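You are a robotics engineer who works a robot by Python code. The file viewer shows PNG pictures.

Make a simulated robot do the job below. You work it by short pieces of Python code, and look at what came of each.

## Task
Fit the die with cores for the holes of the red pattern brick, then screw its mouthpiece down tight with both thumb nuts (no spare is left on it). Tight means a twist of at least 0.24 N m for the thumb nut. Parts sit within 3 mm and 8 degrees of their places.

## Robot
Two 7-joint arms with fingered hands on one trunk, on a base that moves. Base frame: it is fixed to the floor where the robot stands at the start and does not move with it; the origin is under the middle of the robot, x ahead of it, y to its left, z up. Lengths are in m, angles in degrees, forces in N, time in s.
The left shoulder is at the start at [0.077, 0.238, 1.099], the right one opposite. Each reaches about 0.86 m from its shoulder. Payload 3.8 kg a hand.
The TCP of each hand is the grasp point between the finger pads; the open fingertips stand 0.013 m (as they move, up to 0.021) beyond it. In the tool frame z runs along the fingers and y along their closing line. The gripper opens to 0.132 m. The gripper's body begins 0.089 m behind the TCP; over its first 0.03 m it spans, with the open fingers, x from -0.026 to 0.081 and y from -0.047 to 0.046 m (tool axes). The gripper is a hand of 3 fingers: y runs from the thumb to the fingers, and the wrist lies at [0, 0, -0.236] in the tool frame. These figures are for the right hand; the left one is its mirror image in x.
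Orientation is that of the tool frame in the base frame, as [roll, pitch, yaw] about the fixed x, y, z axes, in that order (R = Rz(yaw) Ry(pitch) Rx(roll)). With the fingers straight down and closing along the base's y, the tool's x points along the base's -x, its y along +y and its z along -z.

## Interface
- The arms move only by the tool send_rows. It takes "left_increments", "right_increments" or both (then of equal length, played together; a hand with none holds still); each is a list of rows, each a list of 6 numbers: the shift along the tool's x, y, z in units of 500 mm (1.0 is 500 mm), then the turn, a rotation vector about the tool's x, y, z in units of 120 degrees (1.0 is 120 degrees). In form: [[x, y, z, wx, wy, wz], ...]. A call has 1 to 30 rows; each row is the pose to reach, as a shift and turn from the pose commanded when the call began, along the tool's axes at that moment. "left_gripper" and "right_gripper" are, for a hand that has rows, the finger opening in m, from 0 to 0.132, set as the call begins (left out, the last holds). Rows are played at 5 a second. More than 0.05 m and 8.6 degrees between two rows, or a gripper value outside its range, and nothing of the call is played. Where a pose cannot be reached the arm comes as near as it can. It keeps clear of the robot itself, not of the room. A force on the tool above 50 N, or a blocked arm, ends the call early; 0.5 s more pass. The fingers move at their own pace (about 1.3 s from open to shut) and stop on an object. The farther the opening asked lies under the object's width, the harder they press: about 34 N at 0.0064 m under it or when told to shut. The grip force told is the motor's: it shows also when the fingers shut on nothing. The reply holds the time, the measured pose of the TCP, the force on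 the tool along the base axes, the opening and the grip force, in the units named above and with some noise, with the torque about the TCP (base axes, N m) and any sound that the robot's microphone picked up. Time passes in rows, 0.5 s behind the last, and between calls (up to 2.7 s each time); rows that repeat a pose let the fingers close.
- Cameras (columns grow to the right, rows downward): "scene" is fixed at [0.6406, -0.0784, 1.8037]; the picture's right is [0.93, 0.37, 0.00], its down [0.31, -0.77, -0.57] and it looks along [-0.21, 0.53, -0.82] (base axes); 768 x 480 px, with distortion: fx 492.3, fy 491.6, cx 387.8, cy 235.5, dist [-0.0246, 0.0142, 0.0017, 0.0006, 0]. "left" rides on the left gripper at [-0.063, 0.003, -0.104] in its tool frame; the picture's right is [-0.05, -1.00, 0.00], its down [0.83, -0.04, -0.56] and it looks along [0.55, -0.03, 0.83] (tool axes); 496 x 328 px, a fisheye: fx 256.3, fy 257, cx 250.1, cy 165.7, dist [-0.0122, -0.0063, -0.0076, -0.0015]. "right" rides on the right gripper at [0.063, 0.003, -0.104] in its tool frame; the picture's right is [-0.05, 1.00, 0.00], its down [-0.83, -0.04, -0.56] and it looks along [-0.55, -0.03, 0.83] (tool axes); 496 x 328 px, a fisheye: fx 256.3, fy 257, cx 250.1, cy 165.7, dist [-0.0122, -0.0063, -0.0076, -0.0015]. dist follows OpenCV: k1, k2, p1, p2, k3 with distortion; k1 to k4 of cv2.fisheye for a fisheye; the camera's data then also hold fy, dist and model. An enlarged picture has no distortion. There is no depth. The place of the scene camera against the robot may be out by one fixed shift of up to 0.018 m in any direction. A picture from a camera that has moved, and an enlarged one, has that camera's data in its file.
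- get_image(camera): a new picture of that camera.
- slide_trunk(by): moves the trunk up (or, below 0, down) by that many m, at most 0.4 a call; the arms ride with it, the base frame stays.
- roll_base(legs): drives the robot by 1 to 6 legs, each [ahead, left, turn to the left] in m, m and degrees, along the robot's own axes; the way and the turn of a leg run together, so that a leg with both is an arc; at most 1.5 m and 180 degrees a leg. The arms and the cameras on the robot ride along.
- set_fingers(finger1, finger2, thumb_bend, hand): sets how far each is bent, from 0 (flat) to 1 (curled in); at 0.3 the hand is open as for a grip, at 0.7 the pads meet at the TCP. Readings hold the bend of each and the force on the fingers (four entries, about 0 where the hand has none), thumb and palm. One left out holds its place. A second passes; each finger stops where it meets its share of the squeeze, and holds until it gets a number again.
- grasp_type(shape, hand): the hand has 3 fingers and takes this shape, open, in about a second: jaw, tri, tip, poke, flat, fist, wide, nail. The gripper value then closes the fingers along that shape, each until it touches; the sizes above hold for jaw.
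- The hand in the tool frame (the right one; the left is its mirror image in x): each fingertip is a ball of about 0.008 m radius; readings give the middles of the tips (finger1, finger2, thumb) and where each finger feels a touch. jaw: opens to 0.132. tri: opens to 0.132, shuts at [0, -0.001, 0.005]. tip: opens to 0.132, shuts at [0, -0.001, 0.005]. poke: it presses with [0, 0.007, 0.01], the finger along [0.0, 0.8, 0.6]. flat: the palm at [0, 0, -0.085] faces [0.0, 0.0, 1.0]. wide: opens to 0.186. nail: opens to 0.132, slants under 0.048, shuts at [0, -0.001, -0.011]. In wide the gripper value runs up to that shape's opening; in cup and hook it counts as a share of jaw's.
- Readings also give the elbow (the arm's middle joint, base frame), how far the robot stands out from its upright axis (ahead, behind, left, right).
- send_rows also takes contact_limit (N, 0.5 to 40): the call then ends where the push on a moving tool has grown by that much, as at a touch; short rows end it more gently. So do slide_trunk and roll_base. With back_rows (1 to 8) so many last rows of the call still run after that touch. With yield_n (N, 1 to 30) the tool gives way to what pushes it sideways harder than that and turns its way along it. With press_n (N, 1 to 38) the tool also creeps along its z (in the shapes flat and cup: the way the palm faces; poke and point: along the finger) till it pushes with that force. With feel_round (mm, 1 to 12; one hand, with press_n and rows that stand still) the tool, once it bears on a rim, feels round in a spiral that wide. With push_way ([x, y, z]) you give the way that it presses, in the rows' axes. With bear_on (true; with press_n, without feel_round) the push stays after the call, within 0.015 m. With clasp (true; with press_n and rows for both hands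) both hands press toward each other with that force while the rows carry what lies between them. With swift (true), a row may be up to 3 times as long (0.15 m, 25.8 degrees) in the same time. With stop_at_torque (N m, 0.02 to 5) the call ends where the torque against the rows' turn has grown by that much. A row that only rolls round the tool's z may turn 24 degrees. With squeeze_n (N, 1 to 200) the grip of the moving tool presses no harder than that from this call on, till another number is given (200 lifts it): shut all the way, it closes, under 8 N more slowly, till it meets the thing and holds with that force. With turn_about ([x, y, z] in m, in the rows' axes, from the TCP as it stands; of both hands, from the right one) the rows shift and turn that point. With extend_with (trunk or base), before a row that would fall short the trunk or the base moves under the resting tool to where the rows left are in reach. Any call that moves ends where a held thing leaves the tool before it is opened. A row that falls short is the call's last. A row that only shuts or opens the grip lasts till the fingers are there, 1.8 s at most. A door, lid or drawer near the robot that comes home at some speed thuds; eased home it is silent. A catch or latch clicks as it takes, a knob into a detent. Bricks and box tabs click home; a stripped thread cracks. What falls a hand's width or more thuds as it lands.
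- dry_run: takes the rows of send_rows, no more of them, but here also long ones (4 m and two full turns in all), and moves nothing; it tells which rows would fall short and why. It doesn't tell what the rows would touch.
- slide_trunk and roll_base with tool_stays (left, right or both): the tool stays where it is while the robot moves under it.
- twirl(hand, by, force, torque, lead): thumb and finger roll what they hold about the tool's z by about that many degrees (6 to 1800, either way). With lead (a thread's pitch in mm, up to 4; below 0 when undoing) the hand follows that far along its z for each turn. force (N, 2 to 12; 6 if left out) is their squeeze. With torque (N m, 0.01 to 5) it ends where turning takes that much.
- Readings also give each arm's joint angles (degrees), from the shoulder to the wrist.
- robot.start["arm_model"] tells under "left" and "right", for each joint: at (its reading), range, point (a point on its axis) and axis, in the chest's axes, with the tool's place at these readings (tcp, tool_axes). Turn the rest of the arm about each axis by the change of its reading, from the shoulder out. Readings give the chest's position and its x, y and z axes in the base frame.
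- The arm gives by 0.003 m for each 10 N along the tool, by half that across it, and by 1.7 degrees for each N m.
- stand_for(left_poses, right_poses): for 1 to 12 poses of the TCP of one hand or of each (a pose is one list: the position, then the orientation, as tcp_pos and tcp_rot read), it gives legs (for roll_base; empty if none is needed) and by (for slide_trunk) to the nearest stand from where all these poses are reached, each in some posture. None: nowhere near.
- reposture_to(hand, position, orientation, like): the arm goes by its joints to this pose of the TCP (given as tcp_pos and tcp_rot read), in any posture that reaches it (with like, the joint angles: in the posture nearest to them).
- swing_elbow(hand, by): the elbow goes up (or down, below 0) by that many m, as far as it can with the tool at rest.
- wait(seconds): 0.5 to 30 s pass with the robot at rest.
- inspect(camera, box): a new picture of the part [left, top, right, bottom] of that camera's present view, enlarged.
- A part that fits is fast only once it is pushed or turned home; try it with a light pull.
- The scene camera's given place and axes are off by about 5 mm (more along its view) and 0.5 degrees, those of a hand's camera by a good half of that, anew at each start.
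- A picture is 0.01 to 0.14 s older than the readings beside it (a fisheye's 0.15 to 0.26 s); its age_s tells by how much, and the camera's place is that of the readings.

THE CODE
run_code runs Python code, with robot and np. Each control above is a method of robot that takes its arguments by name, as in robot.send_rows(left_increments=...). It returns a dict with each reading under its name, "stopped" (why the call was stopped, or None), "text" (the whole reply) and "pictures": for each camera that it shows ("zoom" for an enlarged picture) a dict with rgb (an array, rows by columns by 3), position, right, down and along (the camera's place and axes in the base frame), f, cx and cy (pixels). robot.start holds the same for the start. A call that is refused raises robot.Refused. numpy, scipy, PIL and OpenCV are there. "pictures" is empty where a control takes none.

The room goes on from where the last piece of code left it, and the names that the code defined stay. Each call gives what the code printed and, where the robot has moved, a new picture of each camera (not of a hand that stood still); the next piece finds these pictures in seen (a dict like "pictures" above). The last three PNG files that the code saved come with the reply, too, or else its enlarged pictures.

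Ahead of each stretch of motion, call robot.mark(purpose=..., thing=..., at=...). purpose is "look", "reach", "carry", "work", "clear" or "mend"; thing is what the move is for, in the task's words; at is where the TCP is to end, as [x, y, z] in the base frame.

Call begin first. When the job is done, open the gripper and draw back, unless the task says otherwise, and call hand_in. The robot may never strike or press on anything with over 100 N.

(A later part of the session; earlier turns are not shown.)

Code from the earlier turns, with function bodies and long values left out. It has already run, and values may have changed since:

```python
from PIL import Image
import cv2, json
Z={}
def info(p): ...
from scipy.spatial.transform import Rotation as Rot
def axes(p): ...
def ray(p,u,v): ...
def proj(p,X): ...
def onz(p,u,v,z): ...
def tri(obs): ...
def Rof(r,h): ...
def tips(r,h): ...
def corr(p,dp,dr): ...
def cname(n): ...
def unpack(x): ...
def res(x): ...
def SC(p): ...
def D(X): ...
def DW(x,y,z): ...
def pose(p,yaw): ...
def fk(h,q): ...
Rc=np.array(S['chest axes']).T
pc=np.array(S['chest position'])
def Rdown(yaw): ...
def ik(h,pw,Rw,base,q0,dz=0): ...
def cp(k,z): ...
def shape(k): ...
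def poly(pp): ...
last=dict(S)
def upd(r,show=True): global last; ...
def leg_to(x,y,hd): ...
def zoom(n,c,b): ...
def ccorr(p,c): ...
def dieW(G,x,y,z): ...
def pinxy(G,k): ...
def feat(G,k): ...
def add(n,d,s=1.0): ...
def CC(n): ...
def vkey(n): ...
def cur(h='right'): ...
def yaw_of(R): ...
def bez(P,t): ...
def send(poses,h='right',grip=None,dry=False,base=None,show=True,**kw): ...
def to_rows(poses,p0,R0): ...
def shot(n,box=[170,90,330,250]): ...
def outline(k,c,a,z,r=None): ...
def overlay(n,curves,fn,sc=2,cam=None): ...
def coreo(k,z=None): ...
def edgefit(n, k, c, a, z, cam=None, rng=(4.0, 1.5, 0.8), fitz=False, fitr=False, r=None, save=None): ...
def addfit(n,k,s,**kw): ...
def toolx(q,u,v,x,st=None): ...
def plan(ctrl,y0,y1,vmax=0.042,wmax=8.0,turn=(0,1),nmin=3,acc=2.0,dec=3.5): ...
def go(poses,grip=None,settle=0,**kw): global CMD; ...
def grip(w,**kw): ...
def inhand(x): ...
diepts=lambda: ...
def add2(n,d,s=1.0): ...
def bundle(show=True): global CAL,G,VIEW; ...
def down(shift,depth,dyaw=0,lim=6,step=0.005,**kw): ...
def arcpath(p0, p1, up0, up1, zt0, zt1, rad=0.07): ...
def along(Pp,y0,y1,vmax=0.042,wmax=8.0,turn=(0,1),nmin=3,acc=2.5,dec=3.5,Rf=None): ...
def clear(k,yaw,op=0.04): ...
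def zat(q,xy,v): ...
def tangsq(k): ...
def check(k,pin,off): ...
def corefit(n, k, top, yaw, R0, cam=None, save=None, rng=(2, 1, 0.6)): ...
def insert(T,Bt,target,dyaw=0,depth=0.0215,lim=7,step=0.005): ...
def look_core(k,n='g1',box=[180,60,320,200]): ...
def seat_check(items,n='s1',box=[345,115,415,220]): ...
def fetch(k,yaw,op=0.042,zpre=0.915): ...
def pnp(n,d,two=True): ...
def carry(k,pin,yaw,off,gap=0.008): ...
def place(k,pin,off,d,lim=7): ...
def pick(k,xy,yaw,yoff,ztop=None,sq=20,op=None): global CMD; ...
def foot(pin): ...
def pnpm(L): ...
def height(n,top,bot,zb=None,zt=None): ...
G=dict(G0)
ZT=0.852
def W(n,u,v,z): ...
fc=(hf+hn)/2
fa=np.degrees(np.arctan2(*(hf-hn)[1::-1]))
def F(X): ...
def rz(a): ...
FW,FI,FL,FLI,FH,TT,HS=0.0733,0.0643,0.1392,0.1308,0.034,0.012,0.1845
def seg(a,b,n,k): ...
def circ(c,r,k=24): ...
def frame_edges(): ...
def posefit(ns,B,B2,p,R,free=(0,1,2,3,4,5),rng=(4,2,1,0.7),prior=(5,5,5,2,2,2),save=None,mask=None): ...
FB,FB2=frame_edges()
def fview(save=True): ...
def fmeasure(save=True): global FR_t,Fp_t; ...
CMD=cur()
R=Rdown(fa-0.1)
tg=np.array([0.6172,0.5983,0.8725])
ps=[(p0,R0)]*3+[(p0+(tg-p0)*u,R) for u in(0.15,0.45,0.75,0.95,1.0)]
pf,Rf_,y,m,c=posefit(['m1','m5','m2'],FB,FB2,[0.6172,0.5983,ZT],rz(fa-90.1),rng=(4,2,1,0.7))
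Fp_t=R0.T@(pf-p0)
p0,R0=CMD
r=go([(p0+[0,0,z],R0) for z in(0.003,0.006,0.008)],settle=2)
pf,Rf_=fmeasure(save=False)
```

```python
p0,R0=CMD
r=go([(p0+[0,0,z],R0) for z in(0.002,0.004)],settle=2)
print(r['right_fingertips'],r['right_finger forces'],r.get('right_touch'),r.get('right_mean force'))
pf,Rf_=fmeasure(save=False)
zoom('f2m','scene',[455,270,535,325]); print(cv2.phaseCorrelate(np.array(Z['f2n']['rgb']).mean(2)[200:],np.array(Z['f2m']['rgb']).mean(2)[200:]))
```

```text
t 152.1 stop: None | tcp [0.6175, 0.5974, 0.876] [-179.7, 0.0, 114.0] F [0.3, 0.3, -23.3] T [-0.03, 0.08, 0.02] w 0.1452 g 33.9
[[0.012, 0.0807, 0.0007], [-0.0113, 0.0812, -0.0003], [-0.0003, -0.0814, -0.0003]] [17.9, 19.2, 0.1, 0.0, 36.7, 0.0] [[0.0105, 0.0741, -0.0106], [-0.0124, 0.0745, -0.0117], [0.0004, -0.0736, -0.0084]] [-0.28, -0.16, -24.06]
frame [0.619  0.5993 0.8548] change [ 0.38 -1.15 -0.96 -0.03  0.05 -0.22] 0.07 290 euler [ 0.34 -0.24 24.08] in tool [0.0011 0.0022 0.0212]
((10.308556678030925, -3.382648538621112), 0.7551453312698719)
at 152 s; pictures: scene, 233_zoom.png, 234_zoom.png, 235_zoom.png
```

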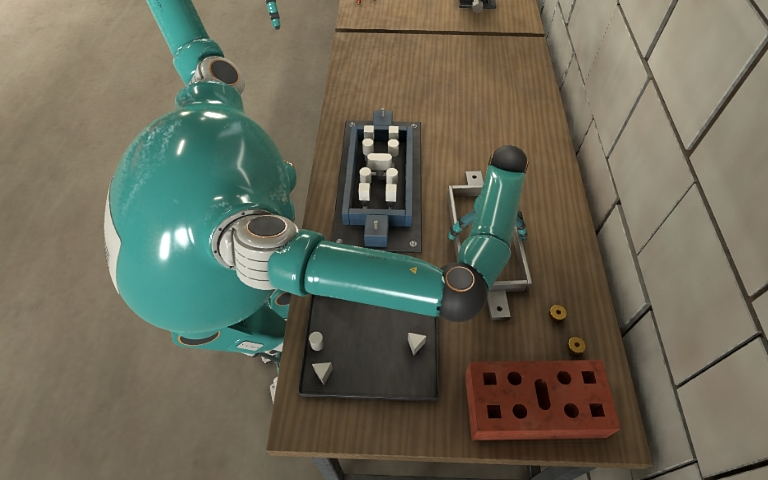

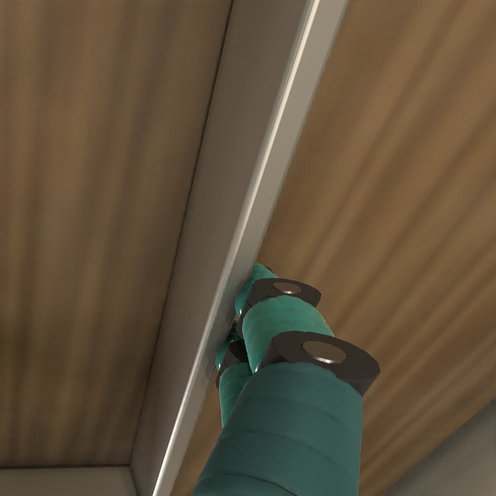

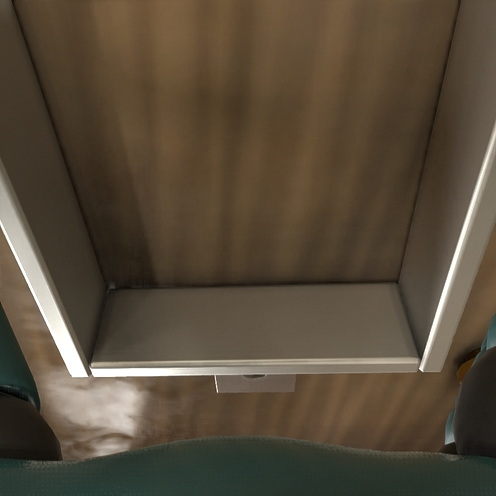

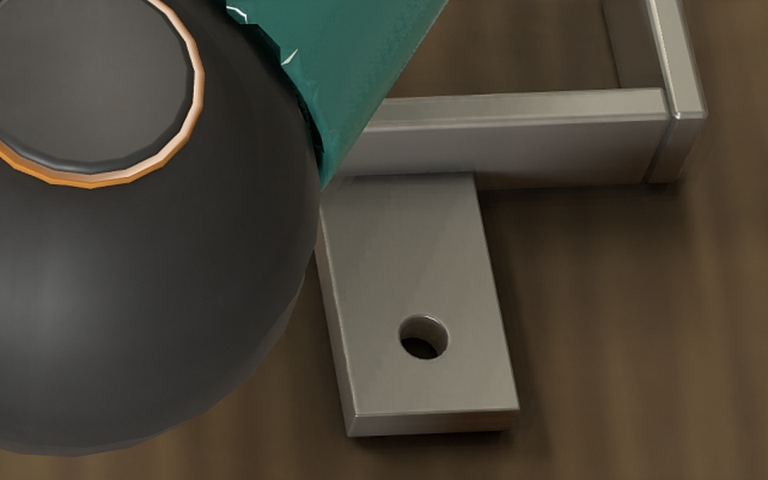

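```python
old={n:Z[n] for n in('m1','m5','m2')}
r=upd(robot.wait(seconds=1.0))
print(r['right_fingertips'],r['right_finger forces'],r.get('right_touch'),r.get('right_mean force'))
pf,Rf_=fmeasure(save=False)
a=[np.hstack([np.array(old[n]['rgb']),np.array(Z[n]['rgb'])]) for n in('m1','m5')]
Image.fromarray(np.vstack(a)).save('o1.png')
```

```text
t 153.1 stop: None | tcp [0.619, 0.5979, 0.8762] [-179.7, 0.0, 114.0] F [0.3, -1.0, -20.9] T [-0.02, 0.06, 0.02] w 0.1451 g 33.9
[[0.012, 0.0807, 0.0007], [-0.0113, 0.0812, -0.0003], [0.0007, -0.0801, 0.0007]] [16.5, 18.1, 0.0, 0.0, 34.1, 0.0] [[0.0106, 0.0751, -0.0081], [-0.0129, 0.0746, -0.0093], [-0.0006, -0.0733, -0.0074]] [0.5, 0.05, -22.68]
frame [0.6197 0.5996 0.8527] change [-0.8  -0.15 -2.26 -0.2  -0.04  0.22] 0.07 299 euler [ 0.14 -0.29 24.3 ] in tool [0.0013 0.0014 0.0235]
at 153 s; pictures: scene, o1.png
```

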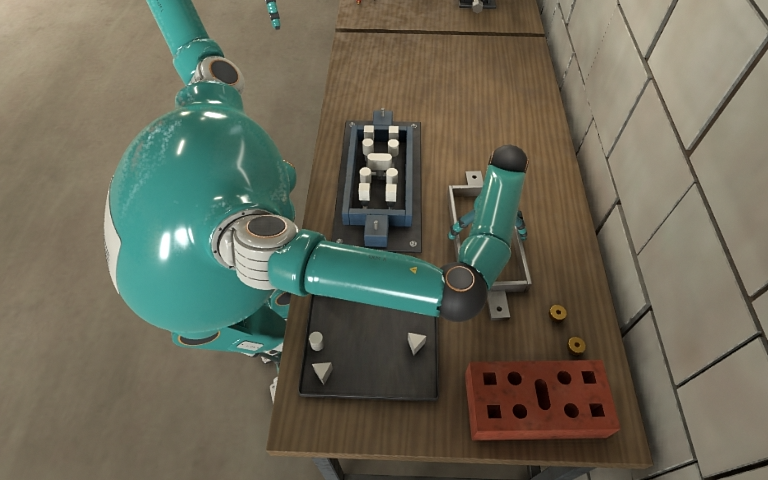

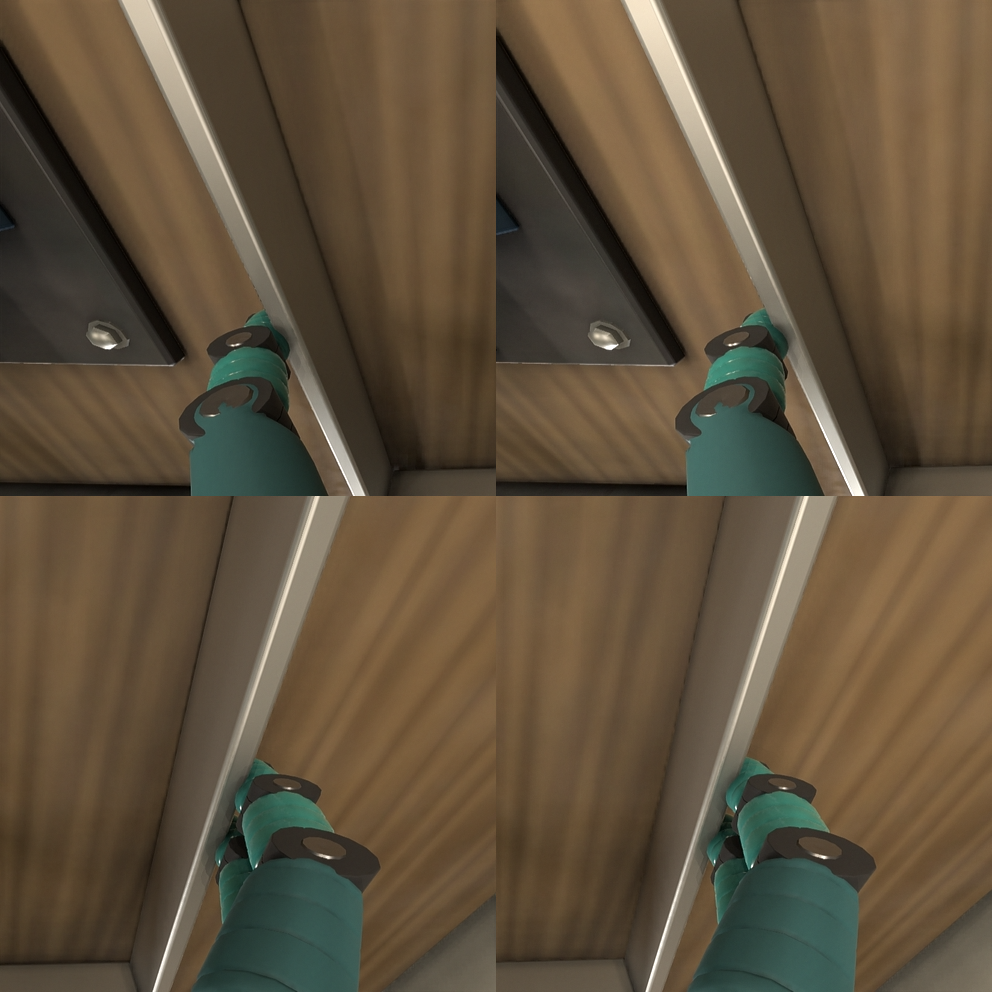

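```python
pf0=np.array([0.6197,0.5996,ZT]); Rf0=rz(24.3)
WY=0.135
def Rtilt(yaw,tilt,Rfr):
    # tool down at that yaw in the frame's axes, its fingers leaning outward (+x) by tilt
    return Rfr@Rot.from_euler('y',-tilt,degrees=True).as_matrix()@Rdown(yaw)
def hands(pf,Rfr,tilt,zb=0.0235,up=0):
    RR=Rtilt(0,0,Rfr); RL=Rtilt(180,tilt,Rfr)
    pR=pf+Rfr@np.array([0,-WY,zb])-RR@[0,0,0.0047]+[0,0,up]
    pL=pf+Rfr@np.array([0,WY,zb])-RL@[0,0,0.0047]+[0,0,up]
    return (pR,RR),(pL,RL)
b=last['robot x, y, heading']
pd=np.array([G['cx'],G['cy'],G['zw']]); Rd=rz(G['ang'])
for tilt in(0,6,10,14):
    s=f'tilt {tilt}'
    for nm,(p_,R_,up) in dict(pick=(pf0,Rf0,0),hi=(pf0,Rf0,0.105),diehi=(pd,Rd,0.05),die=(pd,Rd,0)).items():
        (pR,RR),(pL,RL)=hands(p_,R_,tilt,up=up)
        q,e,m,el=ik('left',pL,RL,b,np.array([110,60,60,70,70,85,20.]))
        q2,e2,m2,el2=ik('left',pL,RL,b,np.array(last['left_joint angles']))
        s+=f'\n   {nm}: A {np.round(q)} e={e:.0f} el={np.round(D(el))} | B {np.round(q2)} e={e2:.0f}'
        if tilt==0:
            q,e,m,el=ik('right',pR,RR,b,np.array([110,60,-70,90,-70,85,-20.])); s+=f' | R {np.round(q)} e={e:.0f}'
    print(s)
print(hands(pf0,Rf0,10)[1][1][:,2],D(np.array(last['left_tcp_pos'])))
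```

```text
tilt 0
   pick: A [145. -23. 147.  89. 116.  71. 172.] e=163 el=[ -78.  -95. 1171.] | B [-66. 147.  89. 110. -90.  34. -40.] e=206 | R [104.  86. -83. 100. -81.  80. -33.] e=0
   hi: A [158. -23. 147.  95. 111.  75. 172.] e=174 el=[-106. -119. 1224.] | B [-55. 147.  90. 107. -79.  40. -42.] e=191 | R [120.  87. -86.  96. -73.  91. -36.] e=0
   diehi: A [158. -23. 127. 123.  81.  89. 172.] e=56 el=[-108. -116. 1233.] | B [113.  70. -67. 114. -75.  96. -43.] e=0 | R [129.  62. -78. 130. -67.  84.  30.] e=0
   die: A [160. -23. 139. 126.  87.  78. 172.] e=50 el=[-111. -120. 1233.] | B [106.  69. -66. 116. -81.  93. -42.] e=0 | R [124.  60. -82. 133. -75.  80.  32.] e=0
tilt 6
   pick: A [145. -23. 147.  89. 119.  71. 172.] e=152 el=[ -78.  -94. 1169.] | B [-66. 147.  88. 111. -95.  32. -37.] e=197
   hi: A [158. -23. 147.  96. 113.  75. 172.] e=163 el=[-105. -118. 1222.] | B [-56. 147.  90. 108. -84.  38. -40.] e=182
   diehi: A [163. -23. 133. 127.  85.  84. 172.] e=45 el=[-121. -126. 1248.] | B [115.  74. -69. 119. -77.  90. -42.] e=0
   die: A [166. -20. 147. 129.  90.  69. 172.] e=38 el=[-125. -119. 1263.] | B [107.  73. -69. 122. -84.  86. -40.] e=0
tilt 10
   pick: A [144. -23. 147.  89. 120.  71. 172.] e=145 el=[ -77.  -94. 1168.] | B [-66. 147.  88. 111. -99.  31. -35.] e=192
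   hi: A [158. -23. 147.  96. 115.  74. 172.] e=155 el=[-105. -118. 1221.] | B [-56. 147.  90. 109. -87.  37. -38.] e=176
   diehi: A [166. -23. 135. 129.  88.  81. 172.] e=38 el=[-129. -131. 1255.] | B [-30. 143.  68. 114. -67.  68. -51.] e=0
   die: A [166. -20. 147. 131.  93.  70. 172.] e=30 el=[-127. -123. 1261.] | B [104.  74. -65. 125. -88.  85. -38.] e=0
tilt 14
   pick: A [144. -23. 147.  89. 122.  70. 172.] e=139 el=[ -77.  -93. 1167.] | B [ -66.  147.   88.  112. -103.   30.  -33.] e=187
   hi: A [157. -23. 147.  96. 117.  74. 172.] e=148 el=[-104. -117. 1220.] | B [-56. 147.  90. 110. -91.  36. -37.] e=170
   diehi: A [168. -22. 139. 132.  90.  78. 172.] e=30 el=[-137. -135. 1264.] | B [-26. 141.  64. 118. -69.  63. -49.] e=0
   die: A [166. -21. 147. 132.  96.  70. 172.] e=21 el=[-128. -128. 1259.] | B [103.  77. -65. 129. -91.  82. -37.] e=0
[ 0.1583  0.0715 -0.9848] [-263.3302  234.104  1182.9   ]
at 153 s; pictures: none, as the robot has not moved
```

```python
for tilt in(0,5,8,11):
    s=f'tilt {tilt}'
    for nm,(p_,R_,up) in dict(pick=(pf0,Rf0,0),hi=(pf0,Rf0,0.105)).items():
        (pR,RR),(pL,RL)=hands(p_,R_,tilt,up=up)
        q,e,m,el=ik('left',pL,RL,b,np.array([120,20,-80,45,-80,85,-40.]))
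        s+=f'   {nm}: {np.round(q)} e={e:.0f} el={np.round(D(el))}'
    print(s)
from scipy.spatial.transform import Slerp
def timed(Pp,R0,R1,n,turn=(0.1,0.9),acc=2.5,dec=3.5):
    s=np.r_[0,np.cumsum(np.linalg.norm(np.diff(Pp,axis=0),axis=1)+1e-9)]; u=s/s[-1]
    k=np.arange(n)+0.5; v=np.minimum(1,np.minimum(k/acc,np.sin(np.pi/2*np.minimum(1,(n-k)/dec))**2)); cs=np.cumsum(v)/v.sum()
    sl=Slerp([0,1],Rot.from_matrix([R0,R1]))
    return [(np.array([np.interp(x,u,Pp[:,i]) for i in range(3)]),sl(np.clip((x-turn[0])/(turn[1]-turn[0]),0,1)).as_matrix()) for x in cs]
def go2(psR,psL,gR=None,gL=None,settle=0,dry=False,**kw):
    global CMD,CMDL
    psR=list(psR)+[psR[-1]]*settle; psL=list(psL)+[psL[-1]]*settle
    a=dict(right_increments=to_rows(psR,*CMD),left_increments=to_rows(psL,*CMDL))
    if dry: r=robot.dry_run(**a); print(r['text']); return r
    if gR is not None: a['right_gripper']=gR
    if gL is not None: a['left_gripper']=gL
    r=upd(robot.send_rows(**a,**kw))
    print('   left',r['left_tcp_pos'],r['left_tcp_rot'],'F',r['left_wrist_force'],'T',r['left_ft_torque'],'w',r['left_width'],'g',r['left_grasp_force'],'| means',r.get('right_mean force'),r.get('left_mean force'))
    if r['stopped']: CMD,CMDL=cur(),cur('left')
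    else: CMD,CMDL=psR[-1],psL[-1]
    return r
CMDL=cur('left'); TILT=9
(pR,RR),(pL,RL)=hands(pf0,Rf0,TILT,up=0.036)
p0,R0=CMD; l0,RL0=CMDL
psR=timed(bez([p0,p0+[0,0,0.05],pR+[0,0,0.02],pR],np.linspace(0,1,200)),R0,RR,21)
psL=timed(bez([l0,l0+[0.2,0.0,-0.02],pL+[-0.03,0.01,0.13],pL],np.linspace(0,1,200)),RL0,RL,21)
print(np.array([D(p) for p,R in psL]).round(0)[::2])
r=go2(psR,psL,dry=True)
```

```text
tilt 0   pick: [122.   8. -89.  30. -74.  86. -63.] e=0 el=[ -40.   52. 1129.]   hi: [130.   2. -74.  12. -85.  99. -72.] e=0 el=[ -48.    4. 1171.]
tilt 5   pick: [122.  15. -89.  46. -78.  80. -54.] e=0 el=[ -44.   91. 1140.]   hi: [130.  15. -83.  40. -76.  90. -57.] e=0 el=[ -50.   77. 1189.]
tilt 8   pick: [121.  18. -88.  53. -82.  77. -49.] e=0 el=[ -47.  108. 1143.]   hi: [130.  19. -83.  48. -78.  87. -53.] e=0 el=[ -54.   96. 1193.]
tilt 11   pick: [121.  20. -88.  59. -85.  75. -45.] e=0 el=[ -50.  121. 1144.]   hi: [128.  21. -79.  54. -84.  86. -49.] e=0 el=[ -56.  113. 1188.]
[[-257.  232. 1182.]
 [-203.  210. 1174.]
 [-138.  180. 1159.]
 [ -75.  149. 1141.]
 [ -14.  116. 1119.]
 [  46.   83. 1093.]
 [ 103.   49. 1064.]
 [ 158.   17. 1028.]
 [ 207.  -14.  984.]
 [ 239.  -36.  931.]
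 [ 244.  -39.  916.]]
left hand would fall short: row 10, 11, 12, 13, 14, 15, 16, 17, 18, 19, 20, 21 (row 10: joint 2 at its end (1 is at the shoulder); short by 0.034 m and 1.0 degrees; another posture of the arm reaches the last pose; with extend_with the robot looks for a place from which the rows are in reach)
left fingertips at the last pose, as now bent (base frame): [[0.543, 0.795, 0.913], [0.522, 0.785, 0.909], [0.594, 0.654, 0.912]]
right fingertips at the last pose, as now bent (base frame): [[0.719, 0.406, 0.915], [0.697, 0.397, 0.915], [0.642, 0.548, 0.914]]
at 153 s; pictures: scene
```

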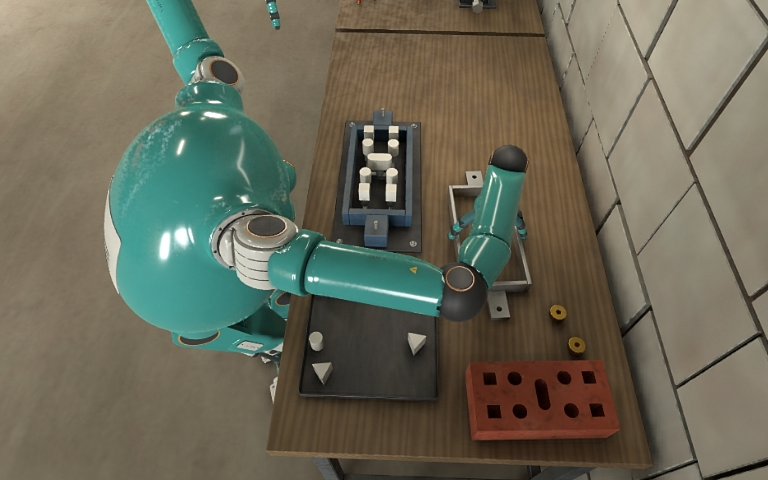

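```python
TILT=6
(pR,RR),(pL,RL)=hands(pf0,Rf0,TILT,up=0.036)
tt=np.linspace(0,1,200)
cands={'low':[l0,l0+[0.05,-0.02,-0.16],DW(-0.1,0.12,1.0),pL+[-0.02,0.01,0.10],pL],
'lowin':[l0,DW(-0.2,0.12,1.05),DW(-0.05,0.0,1.0),pL+[-0.02,0.0,0.10],pL],
'in':[l0,DW(-0.15,0.05,1.15),DW(0.05,-0.03,1.08),pL+[-0.02,0.0,0.10],pL],
'out':[l0,DW(-0.15,0.3,1.05),DW(0.05,0.15,1.0),pL+[-0.02,0.02,0.10],pL]}
for k,c in cands.items():
    psL=timed(bez(c,tt),RL0,RL,22)
    r=robot.dry_run(left_increments=to_rows(psL,*CMDL)); print(k,r['text'].split('\n')[0])
```

```text
low left hand would fall short: row 12, 13, 14, 15, 16, 17, 18, 19, 20, 21, 22 (row 12: joint 2 at its end (1 is at the shoulder); short by 0.028 m and 1.0 degrees; another posture of the arm reaches the last pose; with extend_with the robot looks for a place from which the rows are in reach)
lowin left hand would fall short: row 11, 12, 13, 14, 15, 16, 17, 18, 19, 20, 21, 22 (row 11: joint 2 at its end (1 is at the shoulder); short by 0.024 m and 1.0 degrees; another posture of the arm reaches the last pose; with extend_with the robot looks for a place from which the rows are in reach)
in left hand would fall short: row 10, 11, 12, 13, 14, 15, 16, 17, 18, 19, 20, 21, 22 (row 10: joint 2 at its end (1 is at the shoulder); short by 0.035 m and 1.0 degrees; another posture of the arm reaches the last pose; with extend_with the robot looks for a place from which the rows are in reach)
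out left hand would fall short: row 12, 13, 14, 15, 16, 17, 18, 19, 20, 21, 22 (row 12: joint 2 at its end (1 is at the shoulder); short by 0.029 m and 1.0 degrees; another posture of the arm reaches the last pose; with extend_with the robot looks for a place from which the rows are in reach)
at 153 s; pictures: scene
```

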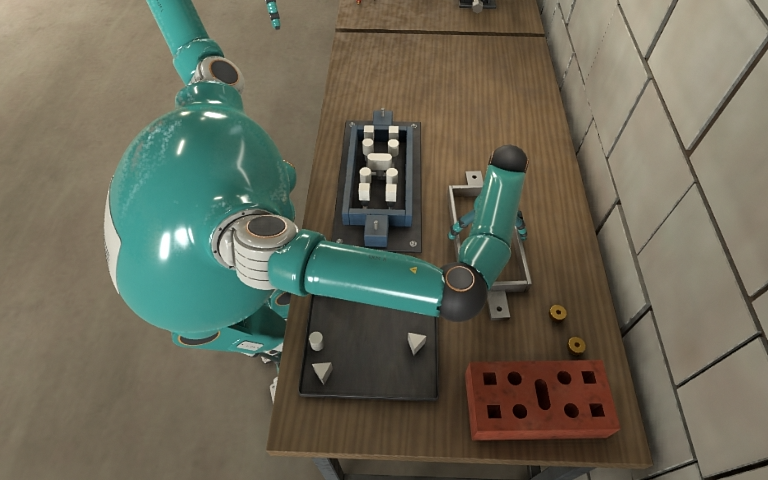

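```python
pLh=pL+[-0.02,0.0,0.09]
qL,e,m,el=ik('left',pLh,RL,b,np.array([128,18,-83,45,-78,88,-55.])); print(qL,e,m)
Rb=rz(b[2]); Rcw=Rb@Rc; pcw=np.array([b[0],b[1],0])+Rb@(pc+[0.002,0,0]); q0=np.array(last['left_joint angles'])
for u in np.linspace(0,1,9):
    p,R,pts=fk('left',q0+(qL-q0)*u); print(np.round(D(pcw+Rcw@p)),np.round((Rcw@R)[:,2],2),np.round(D(pcw+Rcw@pts[3])))
robot.mark(purpose='mend',thing='mouthpiece',at=[float(v) for v in hands(pf0,Rf0,TILT)[0][0]])
p0,R0=CMD
r=go([(p0-[0,0,0.008],R0),(p0-[0,0,0.008],R0),(p0+[0,0,0.003],R0),(p0+[0,0,0.02],R0)],grip=0.168)
print(r['right_fingertips'],r['right_finger forces'])
assert r['right_grasp_force']<1 and r['right_tcp_pos'][2]>0.897
p0,R0=CMD
psR=timed(bez([p0,p0+[0,0,0.02],pR+[0,0,0.012],pR],tt),R0,RR,15,turn=(0.02,0.98),acc=1.5,dec=2.5)
print(max(np.degrees(Rot.from_matrix(a[1].T@b_[1]).magnitude()) for a,b_ in zip(psR,psR[1:])))
r=go(psR,grip=0.034)
```

```text
[133.6419  22.1942 -88.2269  51.715  -70.4384  87.4643 -52.366 ] 0.0008821872989479267 27.535744929937465
[-268.  235. 1183.] [ 0.  0. -1.] [-525.  274. 1273.]
[-204.  258. 1170.] [ 0.18 -0.15 -0.97] [-480.  324. 1233.]
[-130.  265. 1152.] [ 0.28 -0.28 -0.92] [-416.  355. 1201.]
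[ -49.  248. 1129.] [ 0.3  -0.39 -0.87] [-341.  364. 1180.]
[  29.  209. 1102.] [ 0.27 -0.44 -0.86] [-263.  350. 1172.]
[  97.  152. 1074.] [ 0.21 -0.43 -0.88] [-190.  314. 1176.]
[ 151.   87. 1045.] [ 0.14 -0.34 -0.93] [-129.  258. 1188.]
[ 192.   24. 1021.] [ 0.09 -0.18 -0.98] [ -86.  187. 1204.]
[ 225.  -32. 1006.] [ 0.1   0.04 -0.99] [ -63.  107. 1218.]
t 154.3 stop: None | tcp [0.6175, 0.5964, 0.9044] [-180.0, -0.1, 114.0] F [0.3, 0.1, 0.0] T [0.0, 0.01, 0.0] w 0.1694 g 0.1
[[0.0118, 0.0922, -0.0066], [-0.0117, 0.091, -0.0059], [-0.0002, -0.0929, -0.0084]] [0.1, 0.1, 0.0, 0.0, 0.1, 0.1]
7.161905845664856
t 157.5 stop: None | tcp [0.6741, 0.4768, 0.9146] [-179.9, 0.0, 24.1] F [0.2, 0.1, 0.5] T [0.02, 0.0, 0.0] w 0.0344 g 0.0
at 158 s; pictures: scene, right
```

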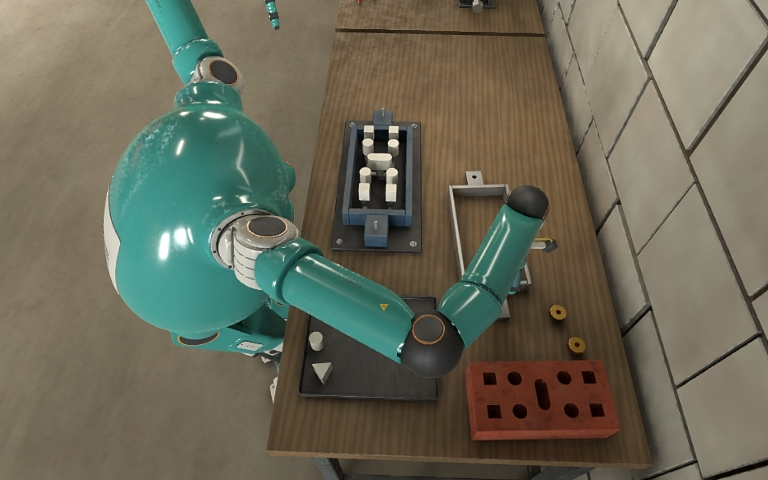

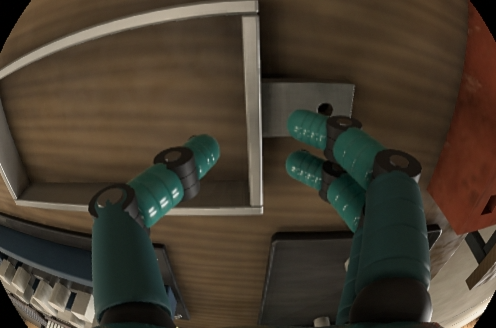

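```python
def eul(R): return [float(v) for v in Rot.from_matrix(R).as_euler('xyz',degrees=True)]
robot.mark(purpose='reach',thing='mouthpiece',at=[float(v) for v in hands(pf0,Rf0,TILT)[1][0]])
r=upd(robot.reposture_to(hand='left',position=[float(v) for v in pLh],orientation=eul(RL),like=[float(v) for v in qL]))
print(r['left_tcp_pos'],r['left_tcp_rot'],r['left_joint angles'],pLh,eul(RL))
CMDL=cur('left'); l0,RL0=CMDL
psL=timed(bez([l0,[pL[0],pL[1],l0[2]-0.03],pL],tt),RL0,RL,8)
r=upd(robot.send_rows(left_increments=to_rows(psL+[psL[-1]]*2,*CMDL),left_gripper=0.034)); CMDL=psL[-1]
print(r['left_tcp_pos'],r['left_tcp_rot'],r['left_joint angles'],pL,r['left_fingertips'])
```

```text
t 161.8 stop: None | tcp [0.6742, 0.4765, 0.9148] [179.8, 0.0, 24.1] F [0.3, -0.2, 0.0] T [0.0, 0.0, -0.02] w 0.0348 g 0.0
[0.5437, 0.7229, 1.0064] [-179.8, 5.9, -155.4] [130.2, 22.2, -83.6, 52.0, -75.0, 89.1, -51.5] [0.5437 0.7224 1.0062] [179.99999999999997, 6.000000000000009, -155.70000000000002]
t 164.2 stop: None | tcp [0.6743, 0.4766, 0.9149] [179.8, 0.0, 24.1] F [-0.2, 0.7, -0.5] T [-0.05, -0.03, 0.0] w 0.0348 g 0.0
[0.5631, 0.7218, 0.9161] [179.8, 5.9, -156.0] [123.0, 16.8, -86.5, 48.1, -79.1, 81.9, -52.8] [0.5637 0.7224 0.9162] [[-0.0121, 0.0232, 0.0058], [0.0118, 0.0226, 0.0045], [0.0004, -0.0242, 0.0036]]
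at 164 s; pictures: scene, left
```

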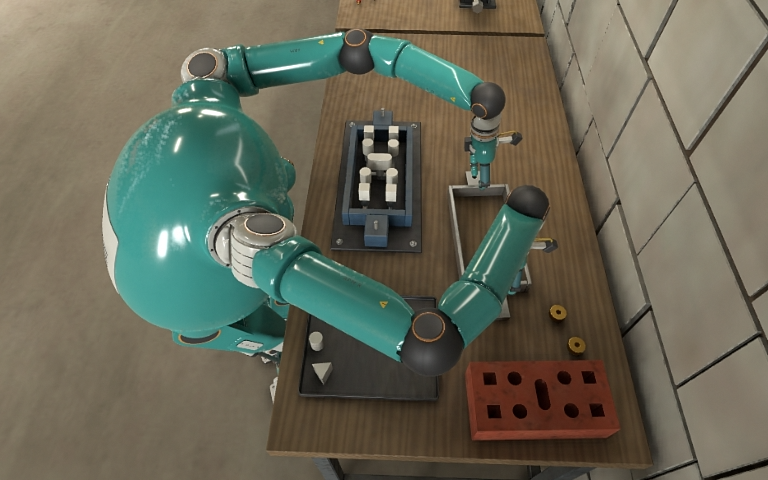

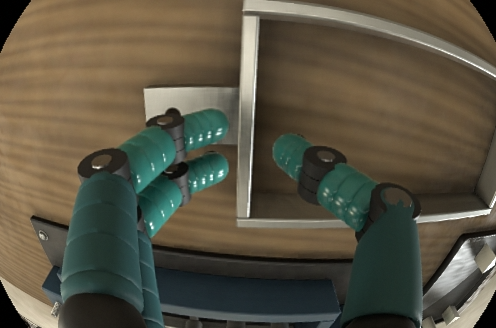

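```python
def end_edges(s):
    L=[]
    L.append(seg([-0.060,s*FL,FH],[0.060,s*FL,FH],[0,s,0],40))
    L.append(seg([-0.060,s*0.1304,FH],[0.060,s*0.1304,FH],[0,-s,0],40))
    L.append(seg([-FW,s*0.135,FH],[-FW,s*0.0,FH],[-1,0,0],30))
    L.append(seg([FW,s*0.135,FH],[FW,s*0.03,FH],[1,0,0],25))
    L.append(seg([FI,s*0.125,FH],[FI,s*0.03,FH],[-1,0,0],20))
    L.append(seg([-FI,s*0.122,0],[-FI,s*0.02,0],[1,0,0],20))
    L.append(seg([0.0196,s*0.148,TT],[0.0196,s*0.202,TT],[1,0,0],18))
    L.append(seg([-0.0196,s*0.148,TT],[-0.0196,s*0.202,TT],[-1,0,0],18))
    L.append(seg([-0.017,s*0.2042,TT],[0.017,s*0.2042,TT],[0,s,0],12))
    L.append(circ([0,s*HS,TT],0.006,16))
    return np.vstack([a for a,b in L]),np.vstack([b for a,b in L])
EN,EF=end_edges(-1),end_edges(1)
zoom('nr','right',[130,0,380,235]); zoom('fl','left',[120,0,370,240])
pfR,RfR,y,m,c=posefit(['nr'],*EN,pf0,Rf0,free=(0,1,2,5),save=['o1.png']); print(pfR,y,m,c)
pfL,RfL,y,m,c=posefit(['fl'],*EF,pf0,Rf0,free=(0,1,2,5),rng=(5,3,1.5,0.7),save=['o2.png']); print(pfL,y,m,c)
print('wall mids in tools',cur()[1].T@(pfR+RfR@[0,-WY,FH]-cur()[0]),cur('left')[1].T@(pfL+RfL@[0,WY,FH]-cur('left')[0]))
def fpath(pa,Ra,pb,Rb_,n,up0=0.03,zt0=0.975,zt1=0.968,up1=0.003,rad=0.09):
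    return timed(arcpath(pa,pb,up0,up1,zt0,zt1,rad),Ra,Rb_,n,turn=(0.25,0.85))
fp=fpath(pf0,Rf0,pd+[0,0,0.032],Rd,15)
print(np.array([D(p) for p,R in fp]).round(0))
H=[hands(pf0,Rf0,TILT)]+[hands(p,R,TILT) for p,R in fp]+[hands(pd,Rd,TILT)]
r=go2([h[0] for h in H],[h[1] for h in H],dry=True)
```

```text
[0.6201 0.5996 0.8528] [ 0.4312  0.0499  0.7977  0.      0.     -0.2012] 0.04 178
[0.6183 0.6009 0.8514] [-1.3915  1.2588 -0.6372  0.      0.     -0.0616] 0.04 183
wall mids in tools [0.0008 0.0005 0.0281] [0.0025 0.002  0.0307]
[[ 255. -173.  859.]
 [ 255. -173.  879.]
 [ 252. -171.  913.]
 [ 241. -164.  944.]
 [ 219. -149.  965.]
 [ 192. -131.  973.]
 [ 164. -112.  973.]
 [ 136.  -92.  972.]
 [ 107.  -73.  971.]
 [  79.  -54.  970.]
 [  51.  -35.  969.]
 [  23.  -16.  963.]
 [   4.   -3.  950.]
 [   0.   -1.  938.]
 [   0.   -1.  936.]]
every row is in reach
left fingertips at the last pose, as now bent (base frame): [[0.28, 0.829, 0.929], [0.257, 0.821, 0.926], [0.284, 0.78, 0.929]]
right fingertips at the last pose, as now bent (base frame): [[0.387, 0.528, 0.927], [0.365, 0.52, 0.927], [0.359, 0.572, 0.928]]
at 164 s; pictures: scene, o1.png, o2.png
```

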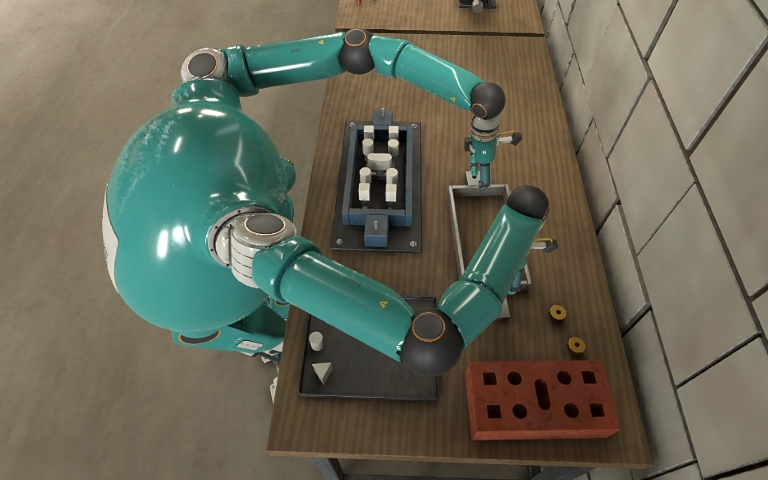

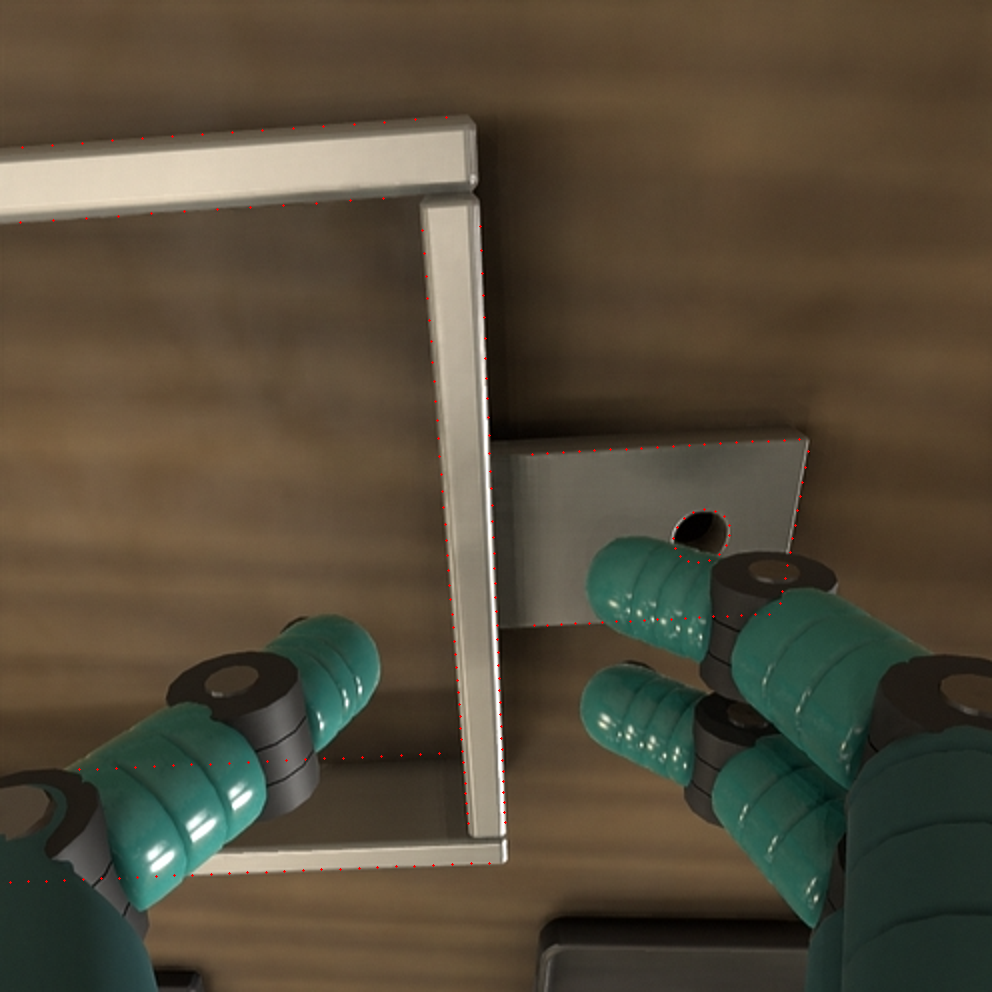

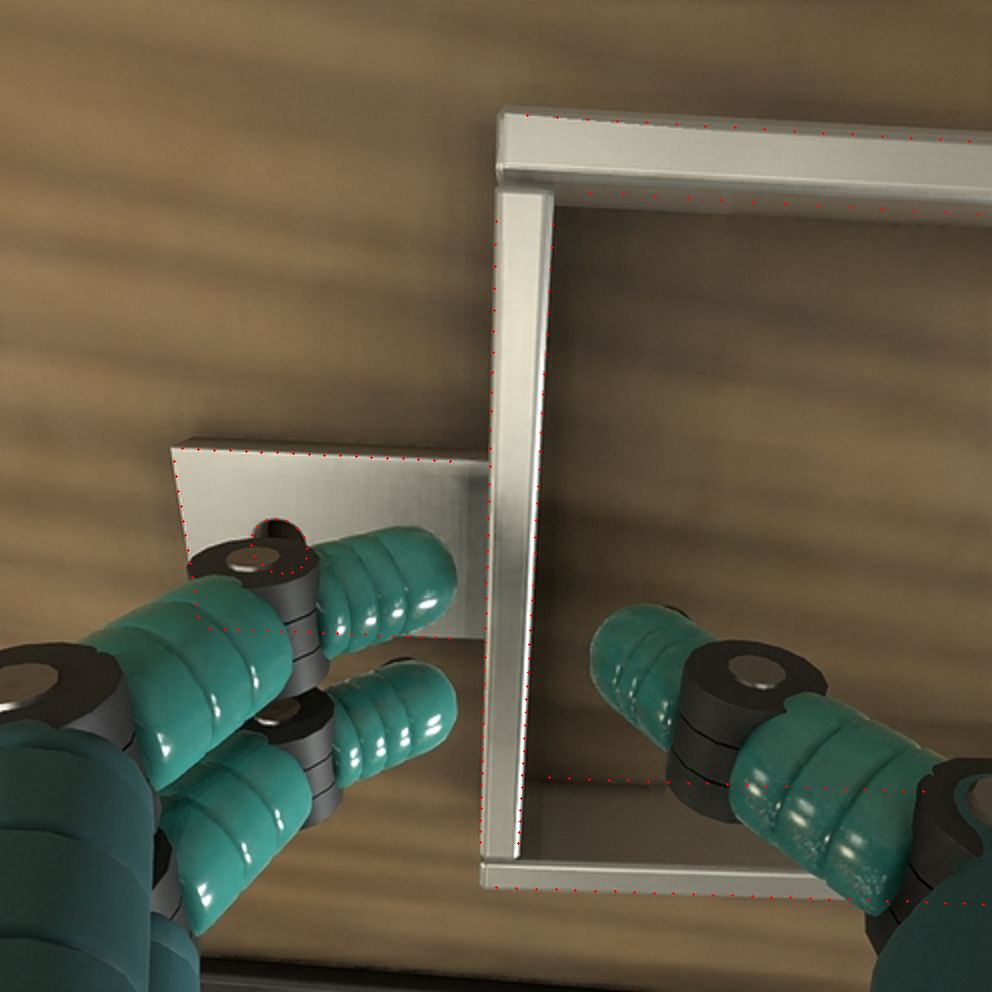

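```python
CMD=cur(); CMDL=cur('left')
pf0=np.array([0.6196,0.6000,ZT]); Rf0=rz(24.2)
(pR,RR),(pL,RL)=hands(pf0,Rf0,TILT,zb=0.0226); pL=pL+[0,0,0.0006]+RL@[0,0.0008,0]
robot.mark(purpose='reach',thing='mouthpiece',at=[float(v) for v in pR])
us=(0.12,0.4,0.7,0.92,1.0)
psR=[(CMD[0]+(pR-CMD[0])*u,RR) for u in us]; psL=[(CMDL[0]+(pL-CMDL[0])*u,RL) for u in us]
r=go2(psR,psL); print(pR,pL)
assert not r['stopped']
r=go2([CMD],[CMDL],gR=0.0,gL=0.0,squeeze_n=200)
for h in('right','left'): print(h,r[h+'_fingertips'],r[h+'_finger forces'],r.get(h+'_touch'))
zoom('nr','right',[130,0,380,250]); zoom('fl','left',[120,0,370,250])
pfR,RfR,y,m,c=posefit(['nr'],*EN,pf0,Rf0,free=(0,1,2,5),save=['o1.png']); print(pfR,y,m,c)
pfL,RfL,y,m,c=posefit(['fl'],*EF,pf0,Rf0,free=(0,1,2,5),rng=(5,3,1.5,0.7),save=['o2.png']); print(pfL,y,m,c)
def intool(h,p,R): p0,R0=cur(h); return R0.T@(p-p0),R0.T@R
IR,IL=intool('right',pfR,RfR),intool('left',pfL,RfL)
print('wall mids in tools',IR[0]+IR[1]@[0,-WY,FH],IL[0]+IL[1]@[0,WY,FH])
```

```text
t 165.6 stop: None | tcp [0.6747, 0.4763, 0.8806] [179.8, 0.0, 24.1] F [-0.4, -0.8, -0.1] T [0.01, 0.0, -0.02] w 0.0348 g 0.1
   left [0.5631, 0.725, 0.8792] [179.8, 5.9, -156.0] F [0.7, -1.1, 1.6] T [0.01, -0.02, -0.02] w 0.0342 g 0.0 | means None None
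[0.6749 0.4769 0.8793] [0.5635 0.7237 0.8799]
t 168.1 stop: None | tcp [0.676, 0.4761, 0.8802] [179.7, 0.0, 24.1] F [-2.3, -0.4, 0.1] T [-0.02, -0.02, -0.01] w 0.0073 g 34.2
   left [0.5647, 0.7245, 0.8787] [179.7, 6.0, -156.0] F [2.1, 1.4, 0.1] T [0.02, 0.04, 0.0] w 0.0056 g 34.0 | means [-0.16, 0.05, 0.0] [-0.14, 0.41, -0.05]
right [[0.0121, 0.0079, 0.0037], [-0.0122, 0.0084, 0.003], [-0.0004, -0.012, 0.0027]] [15.2, 15.3, 0.1, 0.0, 31.0, 0.0] [[0.0116, 0.0033, 0.0041], [-0.0121, 0.0028, 0.0034], [-0.0007, -0.0057, 0.0031]]
left [[-0.0113, 0.0097, 0.0057], [0.0119, 0.0085, 0.0058], [-0.0002, -0.0099, 0.0026]] [15.2, 15.1, 0.0, 0.1, 30.4, 0.0] [[-0.0129, 0.0049, 0.0051], [0.0114, 0.004, 0.0051], [0.0001, -0.0048, 0.0025]]
[0.6185 0.6012 0.8528] [-1.1308  1.1643  0.8407  0.      0.      0.1013] 0.03 147
[0.618  0.6013 0.8518] [-1.607   1.3299 -0.1863  0.      0.      0.0059] 0.06 134
wall mids in tools [-0.001  -0.0026 -0.0067] [ 0.0011  0.0008 -0.0073]
at 168 s; pictures: scene, right, left, o1.png, o2.png
```

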